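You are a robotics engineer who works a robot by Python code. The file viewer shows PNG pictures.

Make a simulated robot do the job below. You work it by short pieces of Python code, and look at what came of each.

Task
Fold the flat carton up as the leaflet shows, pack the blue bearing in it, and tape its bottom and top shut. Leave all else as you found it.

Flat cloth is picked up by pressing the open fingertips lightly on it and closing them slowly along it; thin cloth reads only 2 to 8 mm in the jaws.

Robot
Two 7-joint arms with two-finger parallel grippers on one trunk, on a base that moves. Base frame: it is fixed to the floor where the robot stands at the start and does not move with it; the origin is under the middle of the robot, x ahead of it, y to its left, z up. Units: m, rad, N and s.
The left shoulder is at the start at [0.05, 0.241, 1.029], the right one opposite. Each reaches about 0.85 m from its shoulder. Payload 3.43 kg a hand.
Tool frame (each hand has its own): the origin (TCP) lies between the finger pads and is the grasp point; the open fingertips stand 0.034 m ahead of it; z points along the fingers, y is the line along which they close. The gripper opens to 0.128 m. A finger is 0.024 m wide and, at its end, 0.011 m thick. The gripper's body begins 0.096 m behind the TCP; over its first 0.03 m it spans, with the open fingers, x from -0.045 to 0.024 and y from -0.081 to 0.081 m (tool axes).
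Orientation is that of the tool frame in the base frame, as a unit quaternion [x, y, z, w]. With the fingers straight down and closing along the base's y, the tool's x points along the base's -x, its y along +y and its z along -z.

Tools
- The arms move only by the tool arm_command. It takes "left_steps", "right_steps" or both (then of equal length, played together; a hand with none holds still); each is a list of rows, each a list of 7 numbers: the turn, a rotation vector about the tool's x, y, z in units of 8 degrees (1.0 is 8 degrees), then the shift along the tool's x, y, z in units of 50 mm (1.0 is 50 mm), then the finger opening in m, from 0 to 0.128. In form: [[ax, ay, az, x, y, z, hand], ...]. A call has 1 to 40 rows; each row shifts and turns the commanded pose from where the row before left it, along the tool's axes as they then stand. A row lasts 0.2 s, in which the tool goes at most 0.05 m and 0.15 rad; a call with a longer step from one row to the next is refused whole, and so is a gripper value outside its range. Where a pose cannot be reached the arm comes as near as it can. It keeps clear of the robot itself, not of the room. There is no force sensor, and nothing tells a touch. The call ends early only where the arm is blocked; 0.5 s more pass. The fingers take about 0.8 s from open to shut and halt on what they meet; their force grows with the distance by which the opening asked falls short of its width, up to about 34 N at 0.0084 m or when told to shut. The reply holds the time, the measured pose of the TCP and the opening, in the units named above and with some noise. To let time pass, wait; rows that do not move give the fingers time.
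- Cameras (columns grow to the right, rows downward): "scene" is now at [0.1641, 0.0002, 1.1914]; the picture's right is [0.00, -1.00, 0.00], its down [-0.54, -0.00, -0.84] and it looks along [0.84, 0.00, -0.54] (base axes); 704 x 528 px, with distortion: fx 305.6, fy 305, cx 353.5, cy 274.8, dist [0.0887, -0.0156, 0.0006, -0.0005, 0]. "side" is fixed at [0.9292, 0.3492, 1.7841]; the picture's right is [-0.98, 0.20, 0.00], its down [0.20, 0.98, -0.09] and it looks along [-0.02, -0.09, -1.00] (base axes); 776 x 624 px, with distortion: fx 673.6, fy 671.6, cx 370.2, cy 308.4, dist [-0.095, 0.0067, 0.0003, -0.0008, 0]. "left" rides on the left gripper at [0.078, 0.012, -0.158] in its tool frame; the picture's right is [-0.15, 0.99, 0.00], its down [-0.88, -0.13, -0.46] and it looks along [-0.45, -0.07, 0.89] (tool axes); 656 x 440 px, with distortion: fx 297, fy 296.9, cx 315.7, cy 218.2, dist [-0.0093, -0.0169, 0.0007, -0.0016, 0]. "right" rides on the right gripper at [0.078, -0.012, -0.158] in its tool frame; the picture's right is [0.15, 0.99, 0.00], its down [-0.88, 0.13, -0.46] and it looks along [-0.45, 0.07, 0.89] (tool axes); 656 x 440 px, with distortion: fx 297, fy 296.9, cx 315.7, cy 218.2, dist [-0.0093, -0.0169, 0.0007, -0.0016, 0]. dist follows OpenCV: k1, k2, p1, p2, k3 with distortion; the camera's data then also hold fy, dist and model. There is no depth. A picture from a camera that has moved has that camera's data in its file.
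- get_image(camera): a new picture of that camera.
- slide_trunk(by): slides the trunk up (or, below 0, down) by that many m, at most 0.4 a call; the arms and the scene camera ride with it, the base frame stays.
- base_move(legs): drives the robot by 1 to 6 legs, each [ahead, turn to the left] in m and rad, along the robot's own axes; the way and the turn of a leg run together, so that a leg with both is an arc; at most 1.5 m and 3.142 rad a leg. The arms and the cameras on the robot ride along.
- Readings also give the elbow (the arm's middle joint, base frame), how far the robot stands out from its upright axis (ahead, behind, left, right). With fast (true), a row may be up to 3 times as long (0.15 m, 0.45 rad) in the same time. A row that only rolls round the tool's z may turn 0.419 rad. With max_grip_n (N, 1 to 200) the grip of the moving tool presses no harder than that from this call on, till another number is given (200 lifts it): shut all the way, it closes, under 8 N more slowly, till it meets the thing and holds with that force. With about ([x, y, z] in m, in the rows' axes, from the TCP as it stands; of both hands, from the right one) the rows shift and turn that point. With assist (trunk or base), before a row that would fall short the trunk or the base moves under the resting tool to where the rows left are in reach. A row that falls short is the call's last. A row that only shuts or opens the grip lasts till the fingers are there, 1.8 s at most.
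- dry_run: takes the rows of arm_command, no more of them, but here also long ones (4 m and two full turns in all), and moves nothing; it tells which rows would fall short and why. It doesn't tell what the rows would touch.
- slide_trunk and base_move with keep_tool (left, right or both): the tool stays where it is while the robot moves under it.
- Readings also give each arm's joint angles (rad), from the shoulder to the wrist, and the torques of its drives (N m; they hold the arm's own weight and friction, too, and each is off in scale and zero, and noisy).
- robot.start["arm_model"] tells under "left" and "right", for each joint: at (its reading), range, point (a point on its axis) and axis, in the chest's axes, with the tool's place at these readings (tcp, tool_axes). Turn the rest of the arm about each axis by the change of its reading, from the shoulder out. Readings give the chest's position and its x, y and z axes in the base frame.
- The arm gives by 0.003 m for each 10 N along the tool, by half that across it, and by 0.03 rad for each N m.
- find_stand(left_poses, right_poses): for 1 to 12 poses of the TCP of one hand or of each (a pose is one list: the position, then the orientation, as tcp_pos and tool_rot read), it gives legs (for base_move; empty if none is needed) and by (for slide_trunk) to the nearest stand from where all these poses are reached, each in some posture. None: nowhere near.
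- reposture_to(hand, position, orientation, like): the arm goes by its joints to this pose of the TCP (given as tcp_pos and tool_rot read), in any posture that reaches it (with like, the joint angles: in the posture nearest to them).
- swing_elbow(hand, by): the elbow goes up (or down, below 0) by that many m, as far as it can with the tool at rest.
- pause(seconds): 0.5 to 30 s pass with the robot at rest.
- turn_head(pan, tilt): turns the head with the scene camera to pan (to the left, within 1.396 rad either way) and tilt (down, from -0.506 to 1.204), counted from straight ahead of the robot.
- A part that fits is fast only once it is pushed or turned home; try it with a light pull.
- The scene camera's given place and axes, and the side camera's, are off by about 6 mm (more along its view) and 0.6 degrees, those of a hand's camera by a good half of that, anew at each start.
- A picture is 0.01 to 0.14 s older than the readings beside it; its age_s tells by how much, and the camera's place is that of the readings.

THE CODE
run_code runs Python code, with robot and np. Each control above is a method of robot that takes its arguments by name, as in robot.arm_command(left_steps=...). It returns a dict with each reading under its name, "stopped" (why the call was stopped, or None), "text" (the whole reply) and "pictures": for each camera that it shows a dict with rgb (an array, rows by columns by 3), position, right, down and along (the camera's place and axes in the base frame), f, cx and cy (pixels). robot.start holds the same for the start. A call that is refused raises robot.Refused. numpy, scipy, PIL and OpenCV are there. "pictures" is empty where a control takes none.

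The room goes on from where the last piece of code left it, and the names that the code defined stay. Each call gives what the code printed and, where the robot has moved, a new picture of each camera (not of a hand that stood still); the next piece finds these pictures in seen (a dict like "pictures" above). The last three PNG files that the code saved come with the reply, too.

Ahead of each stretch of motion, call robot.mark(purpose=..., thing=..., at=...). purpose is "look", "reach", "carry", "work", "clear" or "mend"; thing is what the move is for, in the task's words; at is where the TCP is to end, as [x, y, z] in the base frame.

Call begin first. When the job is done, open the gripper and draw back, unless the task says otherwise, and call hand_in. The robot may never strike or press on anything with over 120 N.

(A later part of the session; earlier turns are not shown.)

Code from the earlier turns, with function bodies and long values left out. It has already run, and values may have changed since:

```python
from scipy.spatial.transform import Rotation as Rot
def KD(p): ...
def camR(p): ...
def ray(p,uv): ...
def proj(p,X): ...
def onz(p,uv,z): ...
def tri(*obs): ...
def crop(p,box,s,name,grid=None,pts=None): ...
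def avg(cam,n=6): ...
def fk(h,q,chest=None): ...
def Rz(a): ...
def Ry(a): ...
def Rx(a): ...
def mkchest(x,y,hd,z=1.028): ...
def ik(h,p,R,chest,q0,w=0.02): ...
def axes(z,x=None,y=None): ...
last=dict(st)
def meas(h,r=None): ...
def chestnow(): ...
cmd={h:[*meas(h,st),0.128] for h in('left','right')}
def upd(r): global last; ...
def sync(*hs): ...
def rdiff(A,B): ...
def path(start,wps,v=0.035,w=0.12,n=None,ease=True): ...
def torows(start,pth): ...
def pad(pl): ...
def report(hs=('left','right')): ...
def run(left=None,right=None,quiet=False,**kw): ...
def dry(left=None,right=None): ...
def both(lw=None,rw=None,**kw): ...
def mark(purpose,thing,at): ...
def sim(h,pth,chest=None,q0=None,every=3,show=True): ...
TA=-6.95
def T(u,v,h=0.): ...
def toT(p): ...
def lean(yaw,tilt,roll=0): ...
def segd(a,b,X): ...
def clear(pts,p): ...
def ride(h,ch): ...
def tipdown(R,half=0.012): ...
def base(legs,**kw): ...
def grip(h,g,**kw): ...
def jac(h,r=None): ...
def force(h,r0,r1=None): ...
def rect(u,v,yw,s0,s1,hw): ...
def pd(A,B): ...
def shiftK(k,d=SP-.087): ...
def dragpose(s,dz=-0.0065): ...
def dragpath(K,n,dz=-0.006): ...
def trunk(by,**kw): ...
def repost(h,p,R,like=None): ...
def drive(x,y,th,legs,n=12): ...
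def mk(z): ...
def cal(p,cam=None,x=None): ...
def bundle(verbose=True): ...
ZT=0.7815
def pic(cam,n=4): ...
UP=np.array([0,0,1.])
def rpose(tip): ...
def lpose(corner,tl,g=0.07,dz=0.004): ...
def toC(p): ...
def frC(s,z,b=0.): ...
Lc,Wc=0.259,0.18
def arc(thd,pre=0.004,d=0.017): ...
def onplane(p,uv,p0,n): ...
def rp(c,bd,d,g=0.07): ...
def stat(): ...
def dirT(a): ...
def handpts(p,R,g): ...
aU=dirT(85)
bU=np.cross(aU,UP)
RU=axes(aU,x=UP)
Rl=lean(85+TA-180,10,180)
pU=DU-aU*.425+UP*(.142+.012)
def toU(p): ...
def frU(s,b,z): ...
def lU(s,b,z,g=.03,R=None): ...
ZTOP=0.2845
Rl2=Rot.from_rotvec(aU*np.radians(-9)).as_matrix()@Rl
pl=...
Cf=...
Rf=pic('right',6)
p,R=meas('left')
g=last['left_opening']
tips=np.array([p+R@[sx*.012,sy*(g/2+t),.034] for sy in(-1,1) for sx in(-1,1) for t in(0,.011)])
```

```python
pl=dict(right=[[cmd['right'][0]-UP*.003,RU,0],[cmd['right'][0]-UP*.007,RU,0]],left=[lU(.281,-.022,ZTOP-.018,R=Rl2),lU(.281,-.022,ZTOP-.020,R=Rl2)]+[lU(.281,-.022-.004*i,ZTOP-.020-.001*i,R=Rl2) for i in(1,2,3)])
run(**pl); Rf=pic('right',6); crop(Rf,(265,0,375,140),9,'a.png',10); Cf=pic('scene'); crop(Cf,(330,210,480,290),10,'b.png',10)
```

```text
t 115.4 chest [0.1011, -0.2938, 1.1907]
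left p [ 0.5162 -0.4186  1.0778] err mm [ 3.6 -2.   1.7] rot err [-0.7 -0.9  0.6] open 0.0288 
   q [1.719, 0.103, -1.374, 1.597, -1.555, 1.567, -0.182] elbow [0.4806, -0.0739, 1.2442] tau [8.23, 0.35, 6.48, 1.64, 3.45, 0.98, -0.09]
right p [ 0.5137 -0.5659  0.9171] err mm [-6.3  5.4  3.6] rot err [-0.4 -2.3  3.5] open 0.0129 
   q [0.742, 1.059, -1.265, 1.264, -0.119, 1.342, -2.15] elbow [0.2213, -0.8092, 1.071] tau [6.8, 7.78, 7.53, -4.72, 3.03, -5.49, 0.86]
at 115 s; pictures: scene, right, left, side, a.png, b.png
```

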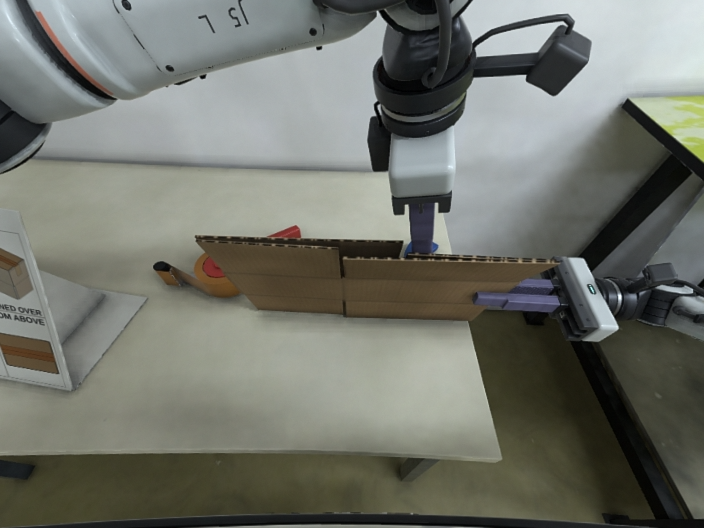

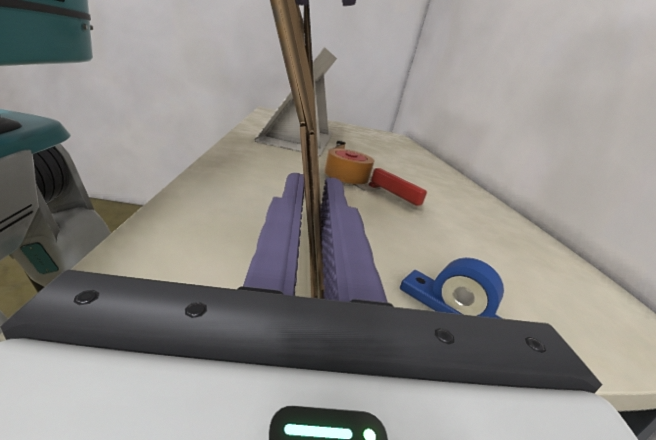

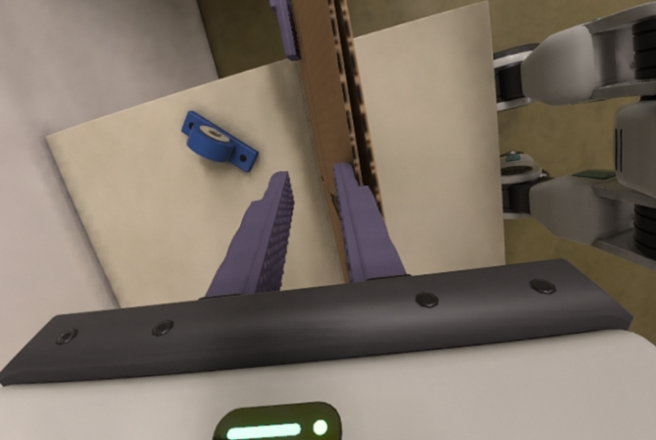

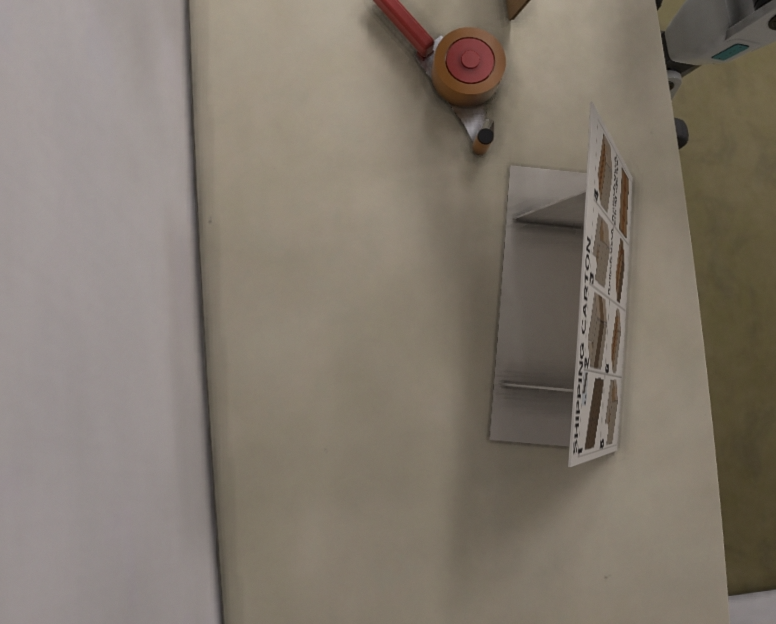

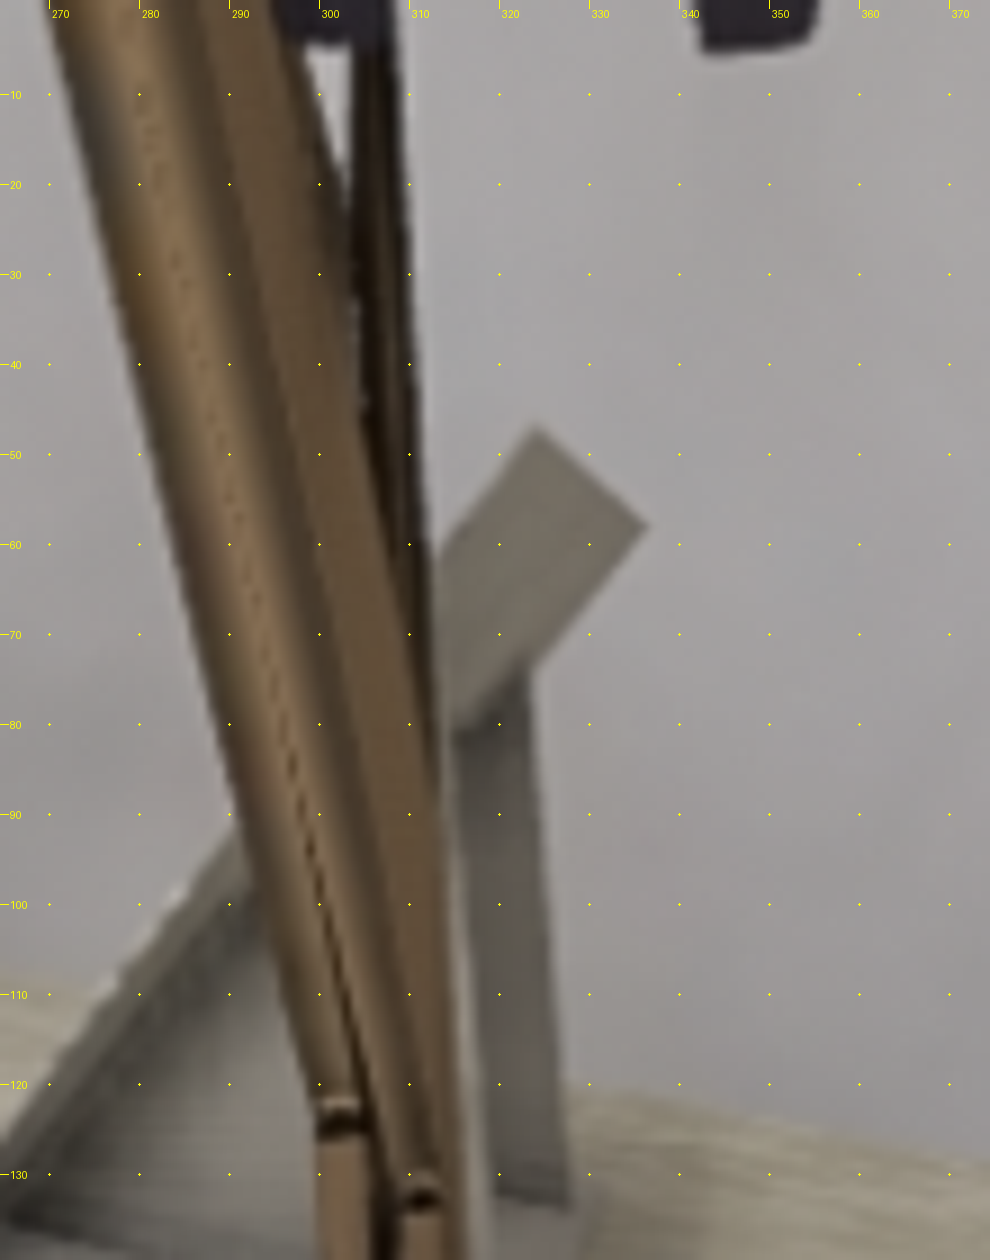

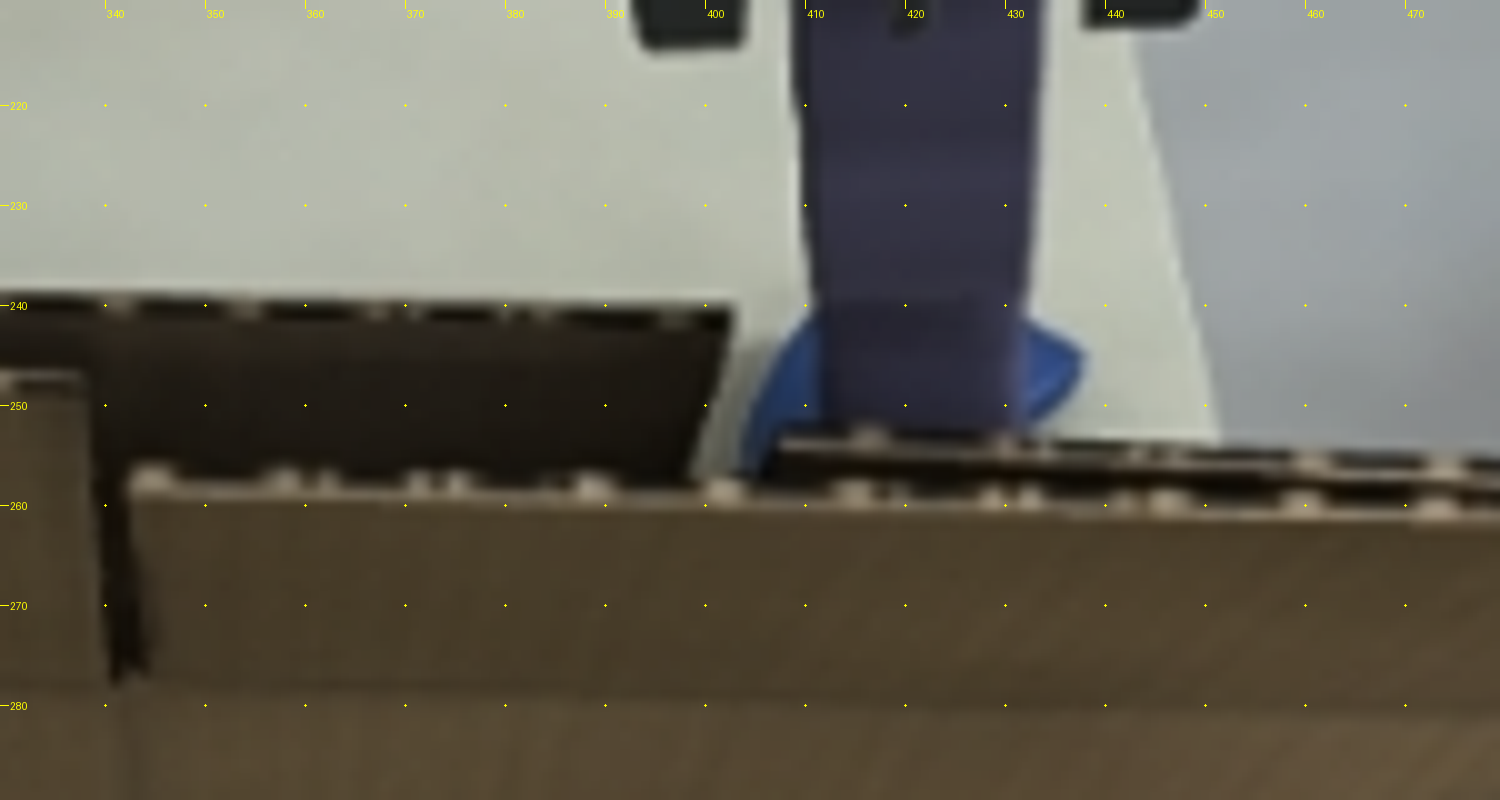

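```python
Rl3=Rot.from_rotvec(aU*np.radians(-19)).as_matrix()@Rl
def lN(s,bp,z,R,g=.03):
    "left hand by the near finger's pad at its tip"
    y=R[:,1]*np.sign(R[:,1]@bU); return [frU(s,bp,z)+y*g/2-R[:,2]*.034,R,g]
y=Rl2[:,1]*np.sign(Rl2[:,1]@bU); t0=toU(cmd['left'][0]+Rl2[:,2]*.034-y*.015); print(t0)
pl=dict(left=path(cmd['left'],[lN(.281,t0[1]-.015,t0[2]-.004,Rl3)],n=5),right=[[cmd['right'][0]-UP*.003,RU,0]])
run(**pl); Rf=pic('right',6); crop(Rf,(255,0,365,140),9,'a.png',10); Cf=pic('scene'); crop(Cf,(330,220,480,300),10,'b.png',10)
```

```text
[ 0.281  -0.0488  0.2592]
t 116.7 chest [0.1028, -0.2936, 1.1907]
left p [ 0.4956 -0.4128  1.0738] err mm [ 3.8 -0.7  0.6] rot err [-0.2 -0.9  0.3] open 0.0289 
   q [1.751, 0.141, -1.41, 1.833, -1.7, 1.529, -0.005] elbow [0.4807, -0.0632, 1.2501] tau [8.07, -0.88, 6.3, 1.04, 3.25, 0.58, -0.11]
right p [ 0.5153 -0.5658  0.9101] err mm [-4.7  5.5 -0.4] rot err [-0.4 -2.3  3.2] open 0.0161 
   q [0.737, 1.049, -1.265, 1.246, -0.122, 1.346, -2.159] elbow [0.2222, -0.8078, 1.0672] tau [7.53, 7.72, 9.58, -2.85, 4.47, -3.98, 0.91]
at 117 s; pictures: scene, right, left, side, a.png, b.png
```

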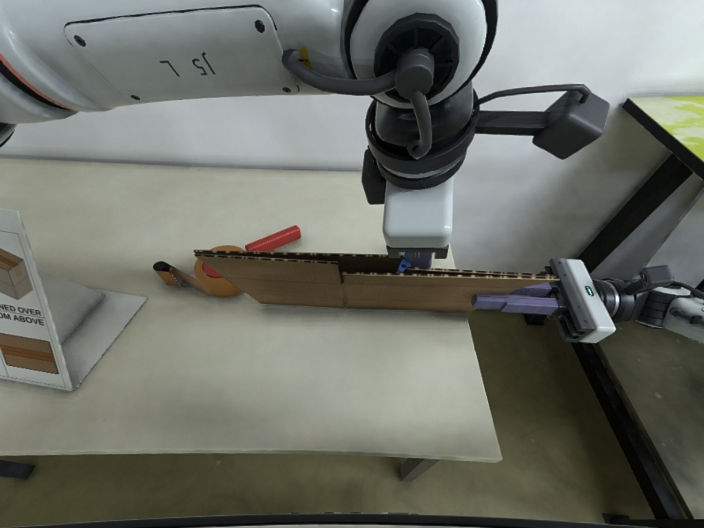

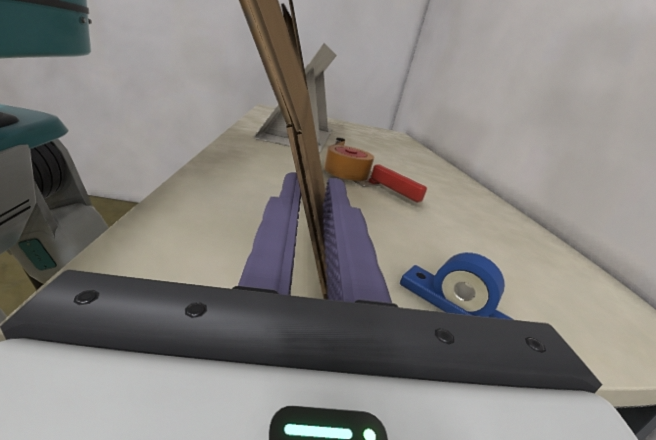

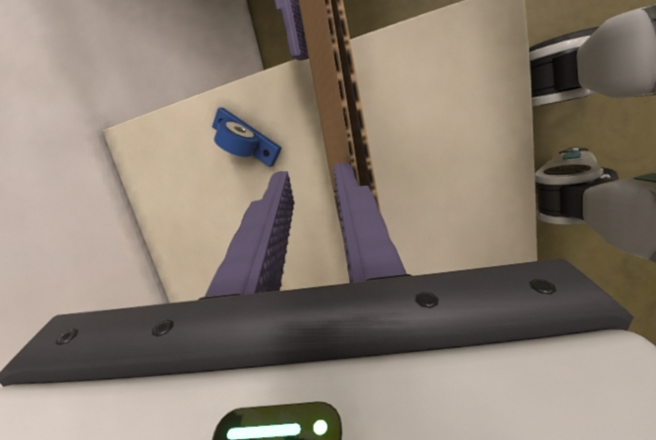

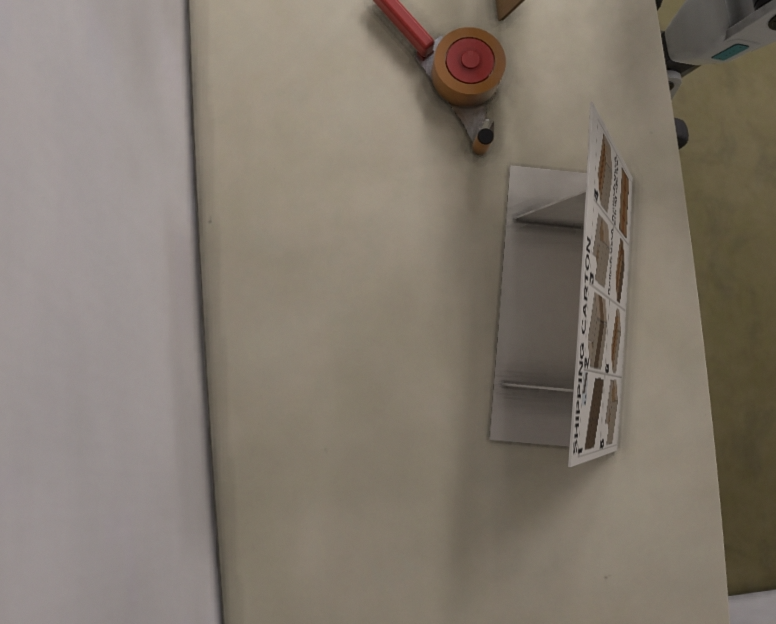

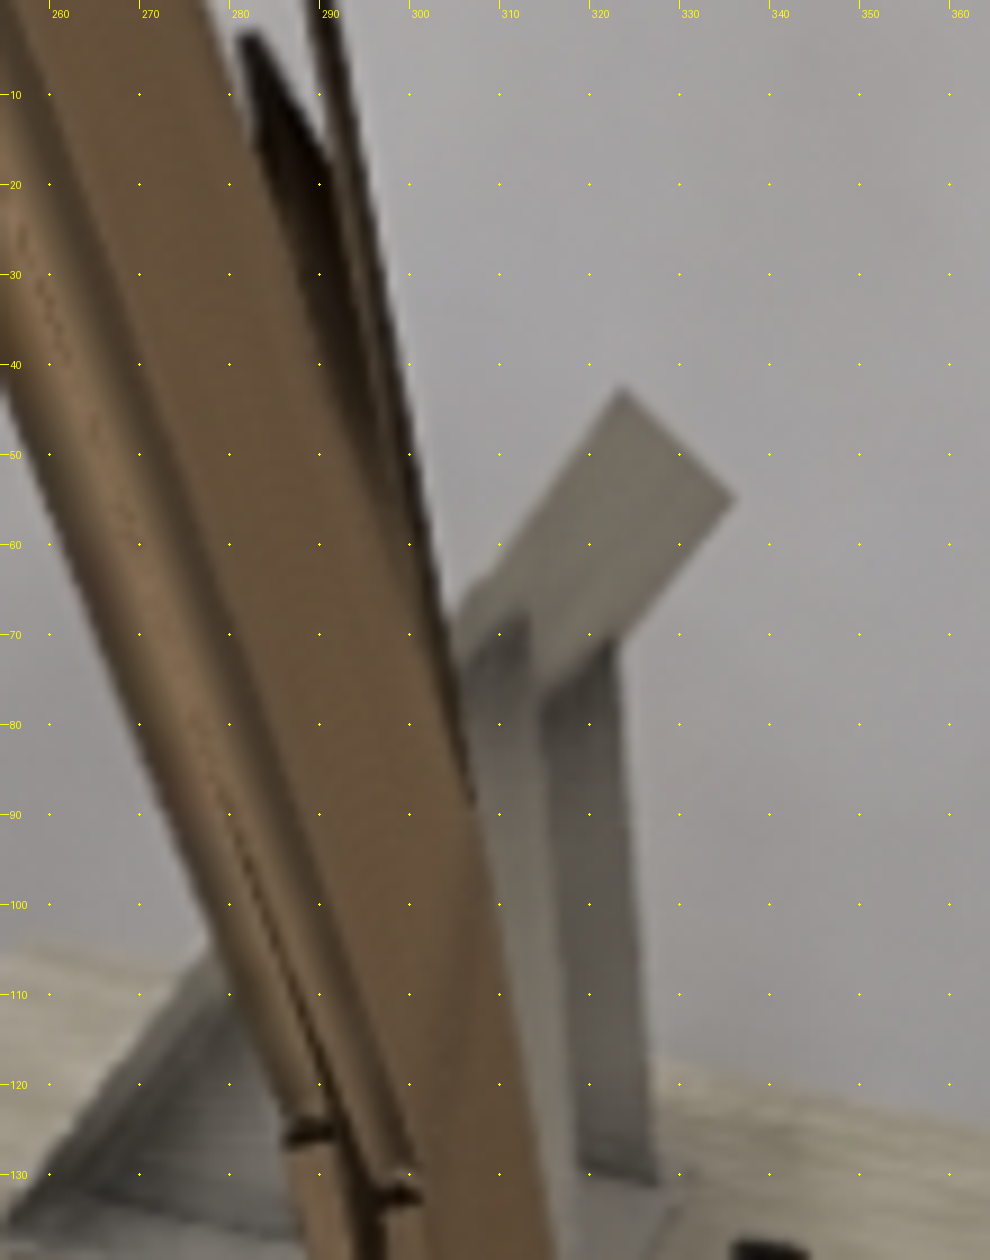

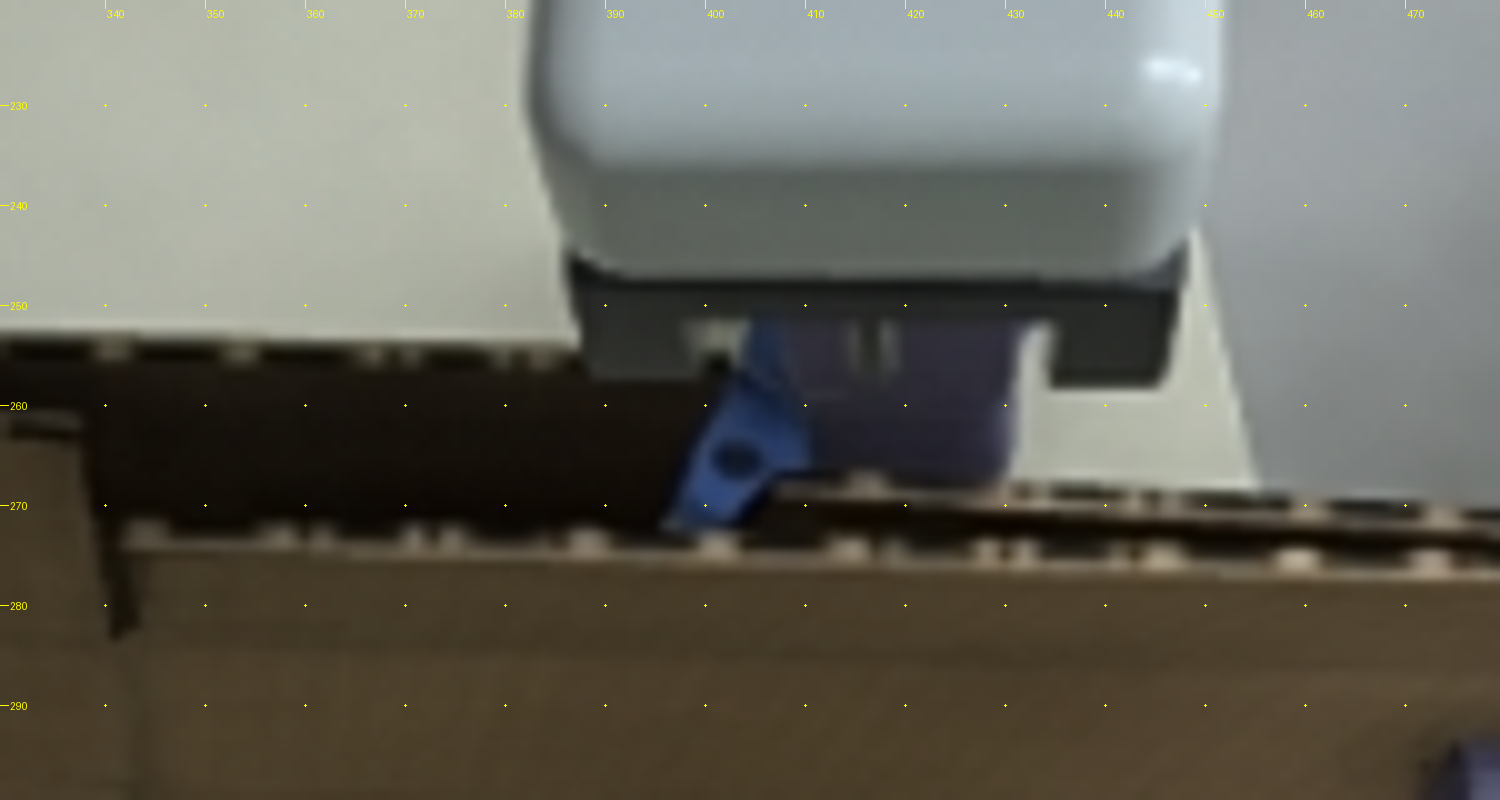

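```python
y3=Rl3[:,1]*np.sign(Rl3[:,1]@bU); sg3=np.sign(Rl3[:,1]@bU)
lb=np.array([-.012,-sg3*.026,.034])   # leading back corner of the near finger, tool frame
Q0=cmd['left'][0]+Rl3@lb; print(toU(Q0))
def lB(ds,db,up,psi):
    R=Rl3@Rz(psi*sg3); return [Q0+aU*ds-y3*db-Rl3[:,2]*up-R@lb,R,.03]
print('x.b',lB(0,0,0,25)[1][:,0]@bU)
pl=[lB(.001,0,.001,8),lB(.003,0,.003,17),lB(.006,.0005,.004,25),lB(.010,.001,.004,25),lB(.014,.0025,.004,25),lB(.019,.0045,.003,25),lB(.024,.006,.002,22)]
if lB(0,0,0,25)[1][:,0]@bU>0:
    run(left=pl); Rf=pic('right',6); crop(Rf,(255,0,365,140),9,'a.png',10); Cf=pic('scene'); crop(Cf,(330,220,480,300),10,'b.png',10); report(['right'])
```

```text
[ 0.2692 -0.0735  0.2496]
x.b 0.3483559253780597
Traceback (most recent call last):
  File "code53", line 10, in <module>
    run(left=pl); Rf=pic('right',6); crop(Rf,(255,0,365,140),9,'a.png',10); Cf=pic('scene'); crop(Cf,(330,220,480,300),10,'b.png',10); report(['right'])
    ~~~^^^^^^^^^
  File "code6", line 46, in run
    r=upd(robot.arm_command(**{h+'_steps':torows(cmd[h],x[i:i+40]) for h,x in pl.items()},**kw))
          ~~~~~~~~~~~~~~~~~^^^^^^^^^^^^^^^^^^^^^^^^^^^^^^^^^^^^^^^^^^^^^^^^^^^^^^^^^^^^^^^^^^^^
Refused: row 2 steps farther than a row can; nothing moved
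at 117 s; pictures: scene, side
```

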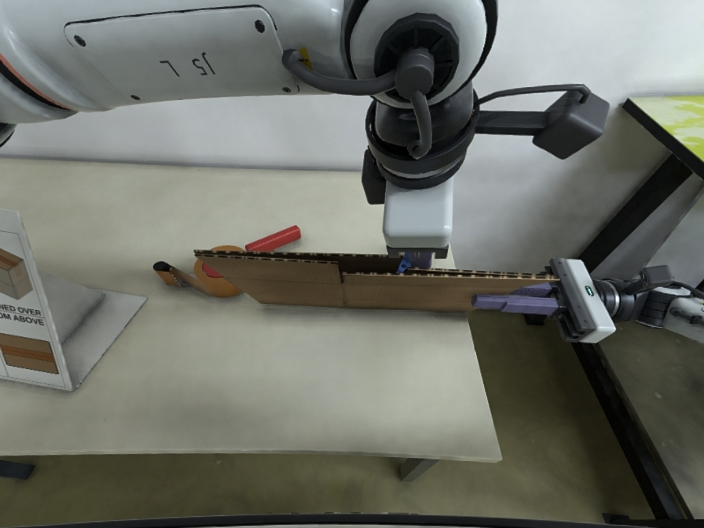

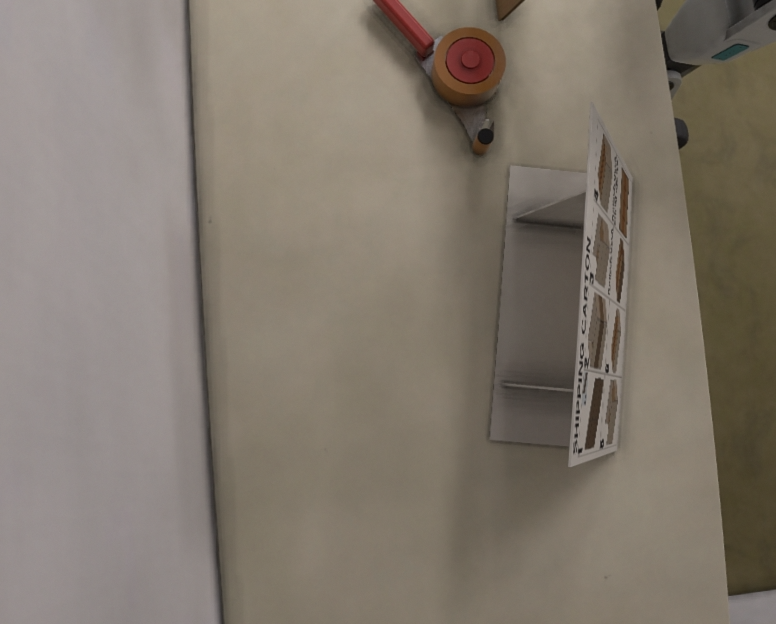

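```python
pl=[lB(.001,0,.001,8),lB(.003,0,.003,16),lB(.006,.0005,.004,24),lB(.010,.001,.004,25),lB(.014,.0025,.004,25),lB(.019,.0045,.003,25),lB(.024,.006,.002,22)]
run(left=pl); Rf=pic('right',6); crop(Rf,(255,0,365,140),9,'a.png',10); Cf=pic('scene'); crop(Cf,(330,220,480,300),10,'b.png',10); report(['right'])
```

```text
t 118.6 chest [0.1004, -0.2939, 1.1926]
left p [ 0.4961 -0.3791  1.075 ] err mm [ 0.3 -1.7  2.8] rot err [-0.6 -0.4  0.2] open 0.0298 
   q [1.737, 0.253, -1.393, 1.932, -1.682, 1.534, 0.367] elbow [0.4784, -0.0288, 1.2462] tau [7.26, 1.97, 4.74, 0.49, 1.46, 0.93, -0.18]
right p [ 0.5187 -0.568   0.9114] err mm [-1.3  3.3  0.9] rot err [-0.5 -1.9  1.6] open 0.015 
   q [0.73, 1.056, -1.264, 1.255, -0.11, 1.319, -2.159] elbow [0.2215, -0.8081, 1.0676] tau [6.91, 7.2, 7.29, -1.31, 2.97, -1.1, 0.75]
at 119 s; pictures: scene, right, left, side, a.png, b.png
```

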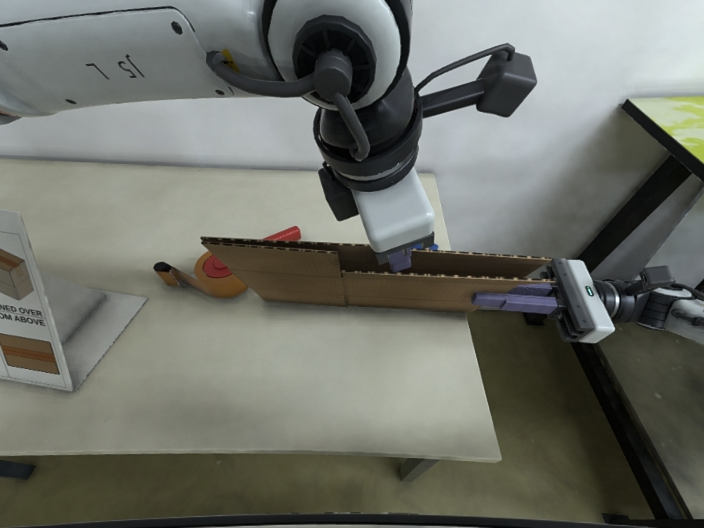

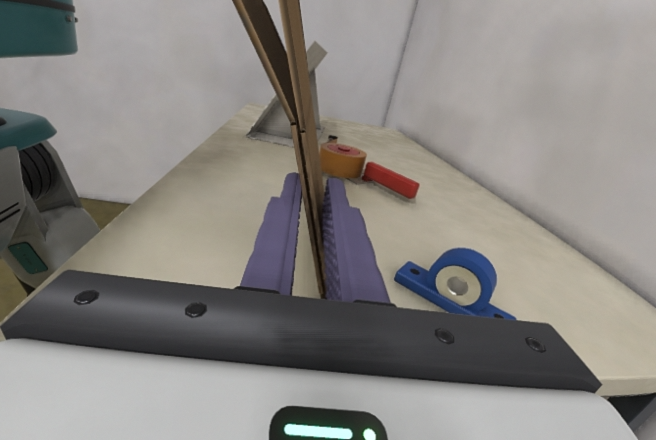

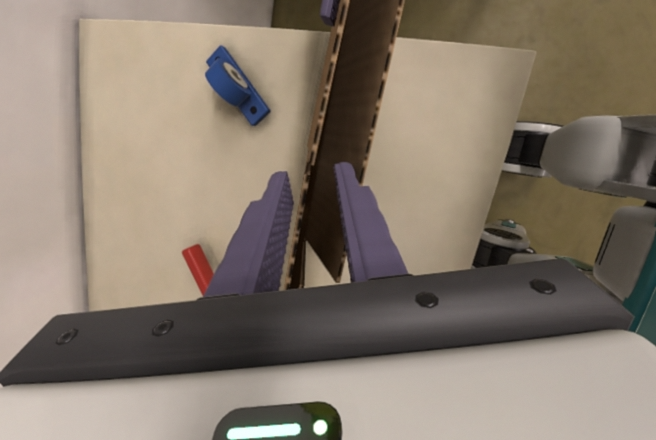

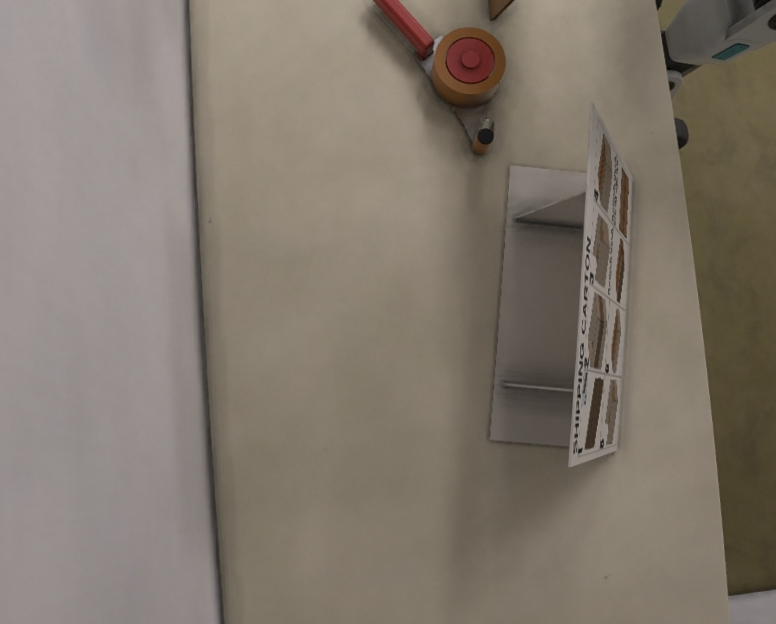

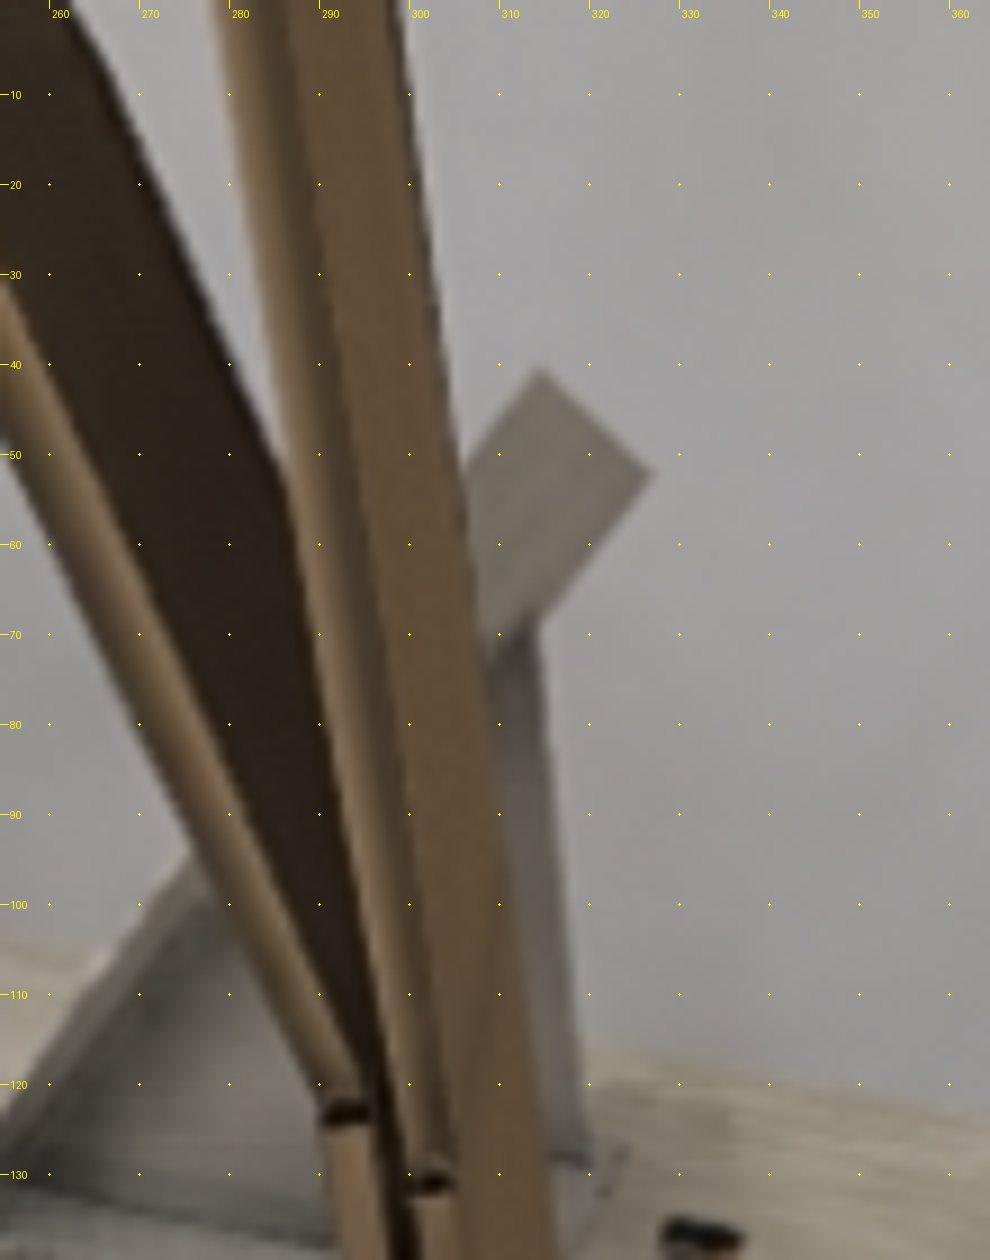

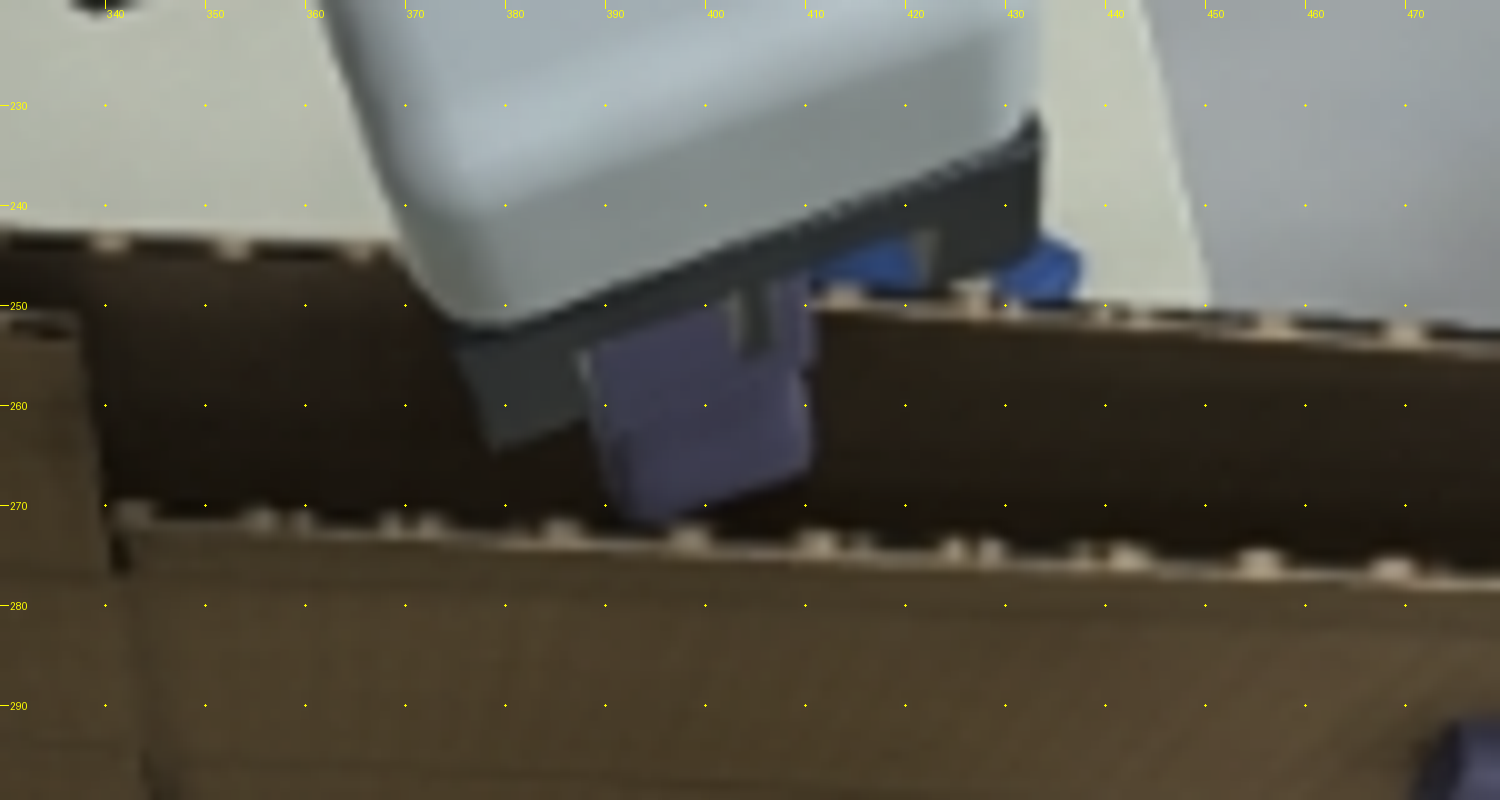

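```python
def RL(ln,tilt=0,psi=0): return Rot.from_rotvec(aU*np.radians(-tilt)).as_matrix()@lean(85+TA-180,ln,180)@Rz(psi*sg3)
R_=cmd['left'][1]; print(toU(cmd['left'][0]+R_@[0,-sg3*.015,.034]))
wl=[lN(.244,-.062,.240,RL(14,17,10)),lN(.235,-.036,.233,RL(24,9,0)),lN(.232,-.007,.229,RL(35))]
PL=path(cmd['left'],wl,n=10); zr0=cmd['right'][0][2]; zr1=pU[2]-.0095
PR=[[np.r_[pU[:2],zr0+(zr1-zr0)*min(1,(i+1)/7)],RU,0] for i in range(10)]
if dry(left=PL,right=PR):
    mark('reach','flat carton',PL[-1][0]); run(left=PL,right=PR)
```

```text
[ 0.2517 -0.0664  0.2554]
dry 10 rows: every row is in reach
t 121.0 chest [0.1007, -0.294, 1.1926]
left p [ 0.5727 -0.3649  1.0398] err mm [0.9 0.2 1.4] rot err [-0.3  0.1 -0.2] open 0.0297 
   q [1.431, 0.438, -1.246, 1.553, -1.356, 1.323, -0.607] elbow [0.4706, 0.0278, 1.1581] tau [7.65, 0.53, 3.69, 1.36, 0.47, 0.32, -0.04]
right p [ 0.5196 -0.5696  0.9246] err mm [-0.4  1.7 -1.4] rot err [ 0.  -0.8  0.4] open 0.0082 
   q [0.726, 1.094, -1.25, 1.311, -0.089, 1.286, -2.126] elbow [0.2153, -0.8135, 1.0756] tau [8.23, 6.19, 8.72, 1.97, 2.99, 0.8, 0.35]
at 121 s; pictures: scene, right, left, side
```

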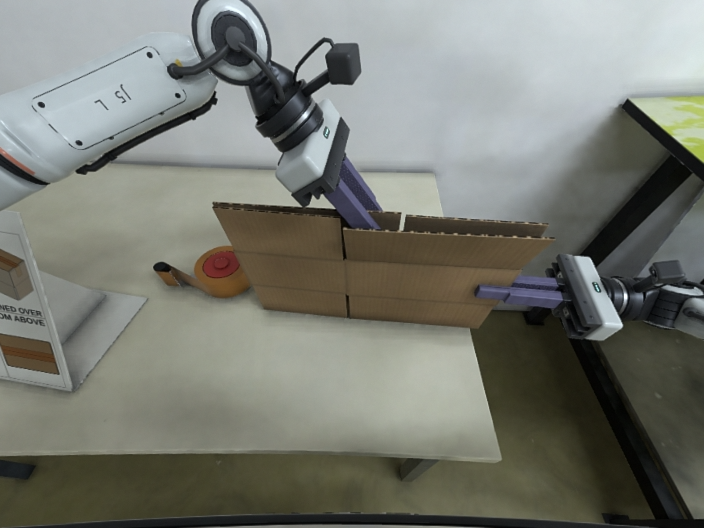

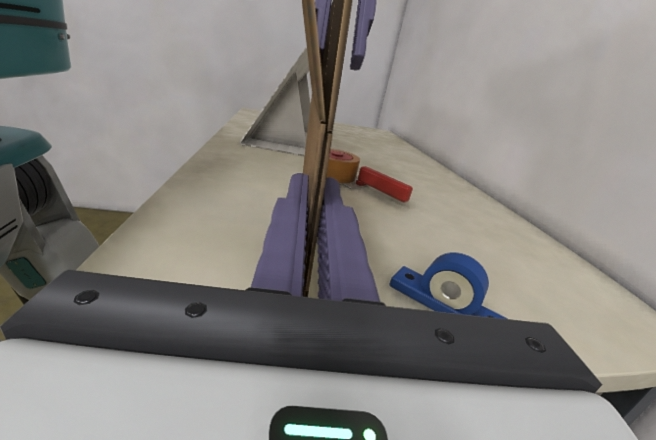

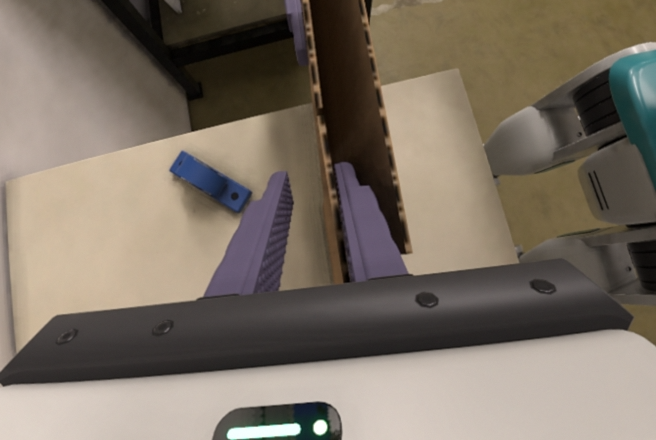

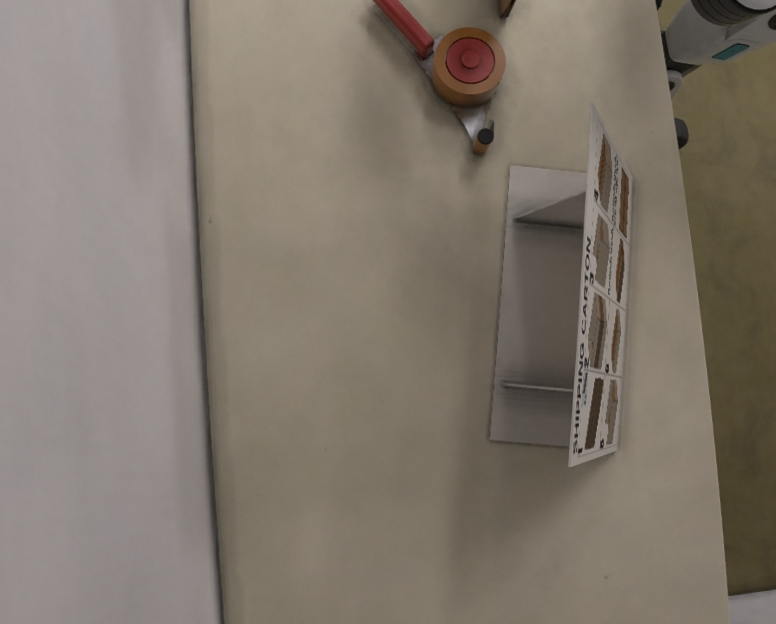

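```python
l_=lN(.232,-.012,.229,RL(35)); l_[2]=0.0
mark('work','flat carton',l_[0]); run(left=[l_]); grip('left',0.0,quiet=True); grip('right',0.04,quiet=True); rr0=last; print(last['left_opening'])
tc=0.004
def arcU(thd,d=0.022,z=0.176,g=0.04):
    th=np.radians(thd); e=np.array([np.cos(th),-np.sin(th)]); n=np.array([np.sin(th),np.cos(th)])
    tip=np.array([.257,.001])+e*(Wc-d)+n*tc
    if thd>90: tip=tip+[.011*np.tan(th-np.pi/2)*0,-.011]
    return [frU(tip[0],tip[1]-g/2,z)-aU*.034,RU,g]
a_=arcU(0); a_[0]=a_[0]+bU*.008
PR=path(cmd['right'],[a_],n=3)+[arcU(t) for t in (2,6,11,17,24,31,38,44,48)]
if dry(right=PR):
    run(right=PR); report(['left'])
```

```text
t 121.8 chest [0.1006, -0.2939, 1.1926]
left p [ 0.5672 -0.3643  1.0392] err mm [ 0.3 -0.2  0.8] rot err [-0.3 -0.1  0.3] open 0.0026 
   q [1.426, 0.452, -1.248, 1.59, -1.368, 1.307, -0.579] elbow [0.467, 0.0315, 1.1581] tau [8.43, 0.37, 5.01, 1.52, 0.85, 0.07, -0.2]
0.0025
dry 12 rows: every row is in reach
t 125.8 chest [0.1007, -0.2938, 1.1926]
right p [ 0.3942 -0.52    0.9567] err mm [-0.2 -1.1 -0.8] rot err [ 0.1 -0.1 -0.3] open 0.0402 
   q [0.487, 1.454, -1.251, 1.923, 0.054, 1.023, -2.363] elbow [0.1319, -0.8447, 1.1422] tau [3.46, 6.73, 5.73, 3.41, 0.69, 1.4, -0.1]
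left p [ 0.566  -0.3648  1.0368] err mm [-0.9 -0.7 -1.6] rot err [ 0.1  0.1 -0.6] open 0.0025 
   q [1.428, 0.443, -1.25, 1.576, -1.36, 1.323, -0.6] elbow [0.4693, 0.0299, 1.1564] tau [10.02, 0.91, 7.76, 0.15, 0.07, -1.25, 0.08]
at 126 s; pictures: scene, right, left, side
```

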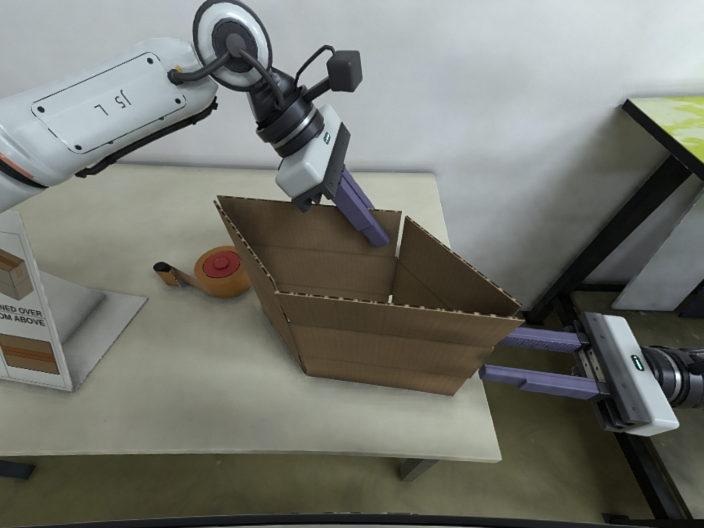

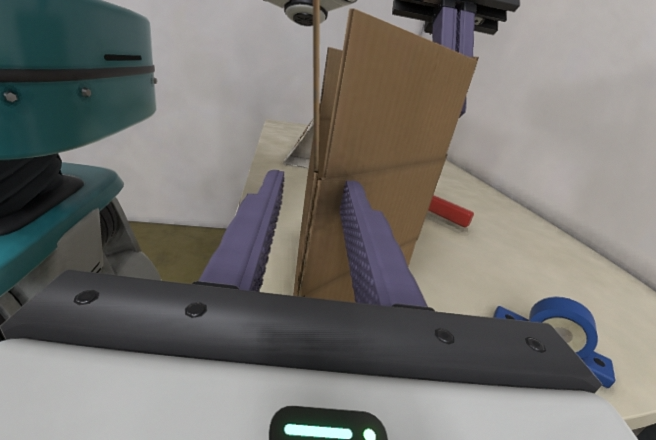

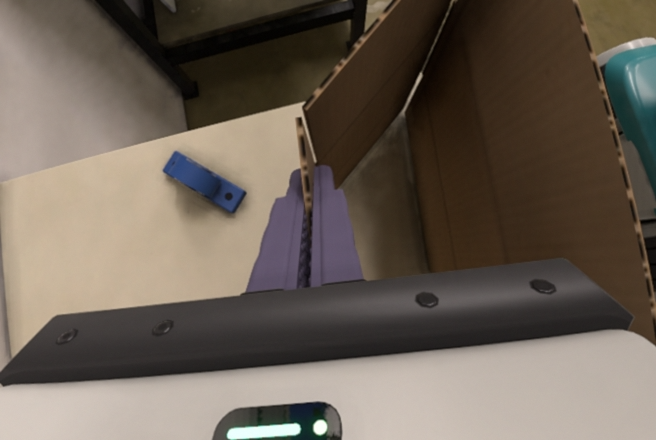

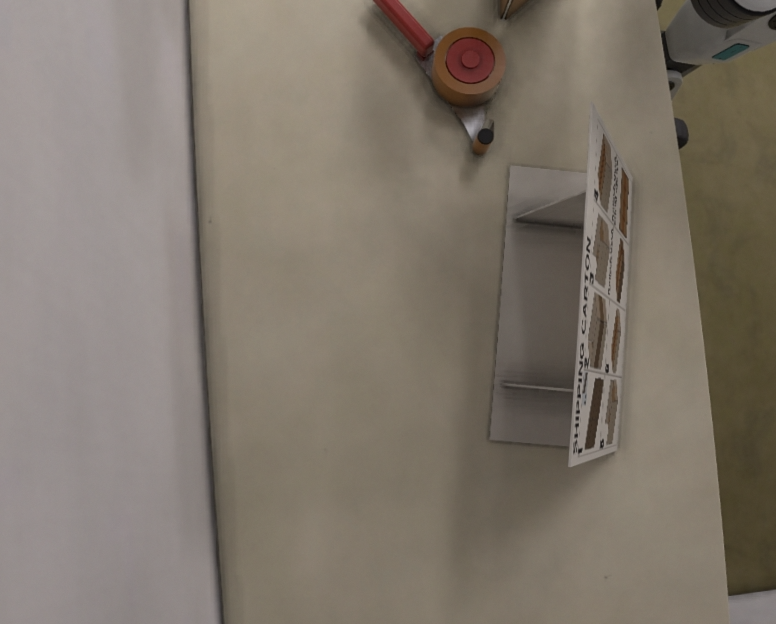

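```python
def arcU(thd,d=0.022,z=0.176,g=0.04):
    th=np.radians(thd); e=np.array([np.cos(th),-np.sin(th)]); n=np.array([np.sin(th),np.cos(th)])
    tip=np.array([.257,.001])+e*(Wc-d)+n*tc
    if thd>90: tip=tip+[.011*np.tan(th-np.pi/2),0]
    return [frU(tip[0],tip[1]-g/2,z)-aU*.034,RU,g]
PR=[arcU(t) for t in (52,59,67,75,83,91,98,104,108)]
if dry(right=PR):
    mark('work','flat carton',PR[-1][0]); run(right=PR); report(['left']); Cg=pic('scene',2); Lg=pic('left',2); crop(Cg,(100,150,520,480),3,'a.png',10)
    run(right=[arcU(t) for t in (103,96,88,80,74,70)]); Ch=pic('scene'); crop(Ch,(100,150,520,480),3,'b.png',10)
```

```text
dry 9 rows: every row is in reach
t 128.1 chest [0.1019, -0.2938, 1.191]
right p [ 0.3876 -0.3632  0.9578] err mm [-1.9  1.2  0.3] rot err [-0.   0.2 -0.2] open 0.0399 
   q [0.552, 1.162, -1.349, 2.175, -0.007, 0.487, -2.384] elbow [0.1783, -0.8184, 1.0725] tau [4.26, 2.94, 5.9, 5.52, 0.58, 1.31, -0.13]
left p [ 0.5662 -0.3648  1.037 ] err mm [-0.7 -0.7 -1.4] rot err [-0.   0.1 -0.6] open 0.0025 
   q [1.428, 0.445, -1.25, 1.578, -1.36, 1.321, -0.599] elbow [0.4693, 0.0299, 1.1564] tau [10.21, 0.87, 7.44, -0.12, 0.47, -1.05, 0.22]
t 129.7 chest [0.102, -0.2938, 1.191]
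right p [ 0.3741 -0.4626  0.9581] err mm [ 0.9 -0.2  0.6] rot err [0.1 0.1 0.1] open 0.04 
   q [0.463, 1.417, -1.279, 2.084, 0.054, 0.831, -2.424] elbow [0.1359, -0.844, 1.1349] tau [3.86, 5.59, 5.85, 3.33, 0.85, 1.03, -0.06]
at 130 s; pictures: scene, right, side, a.png, b.png
```

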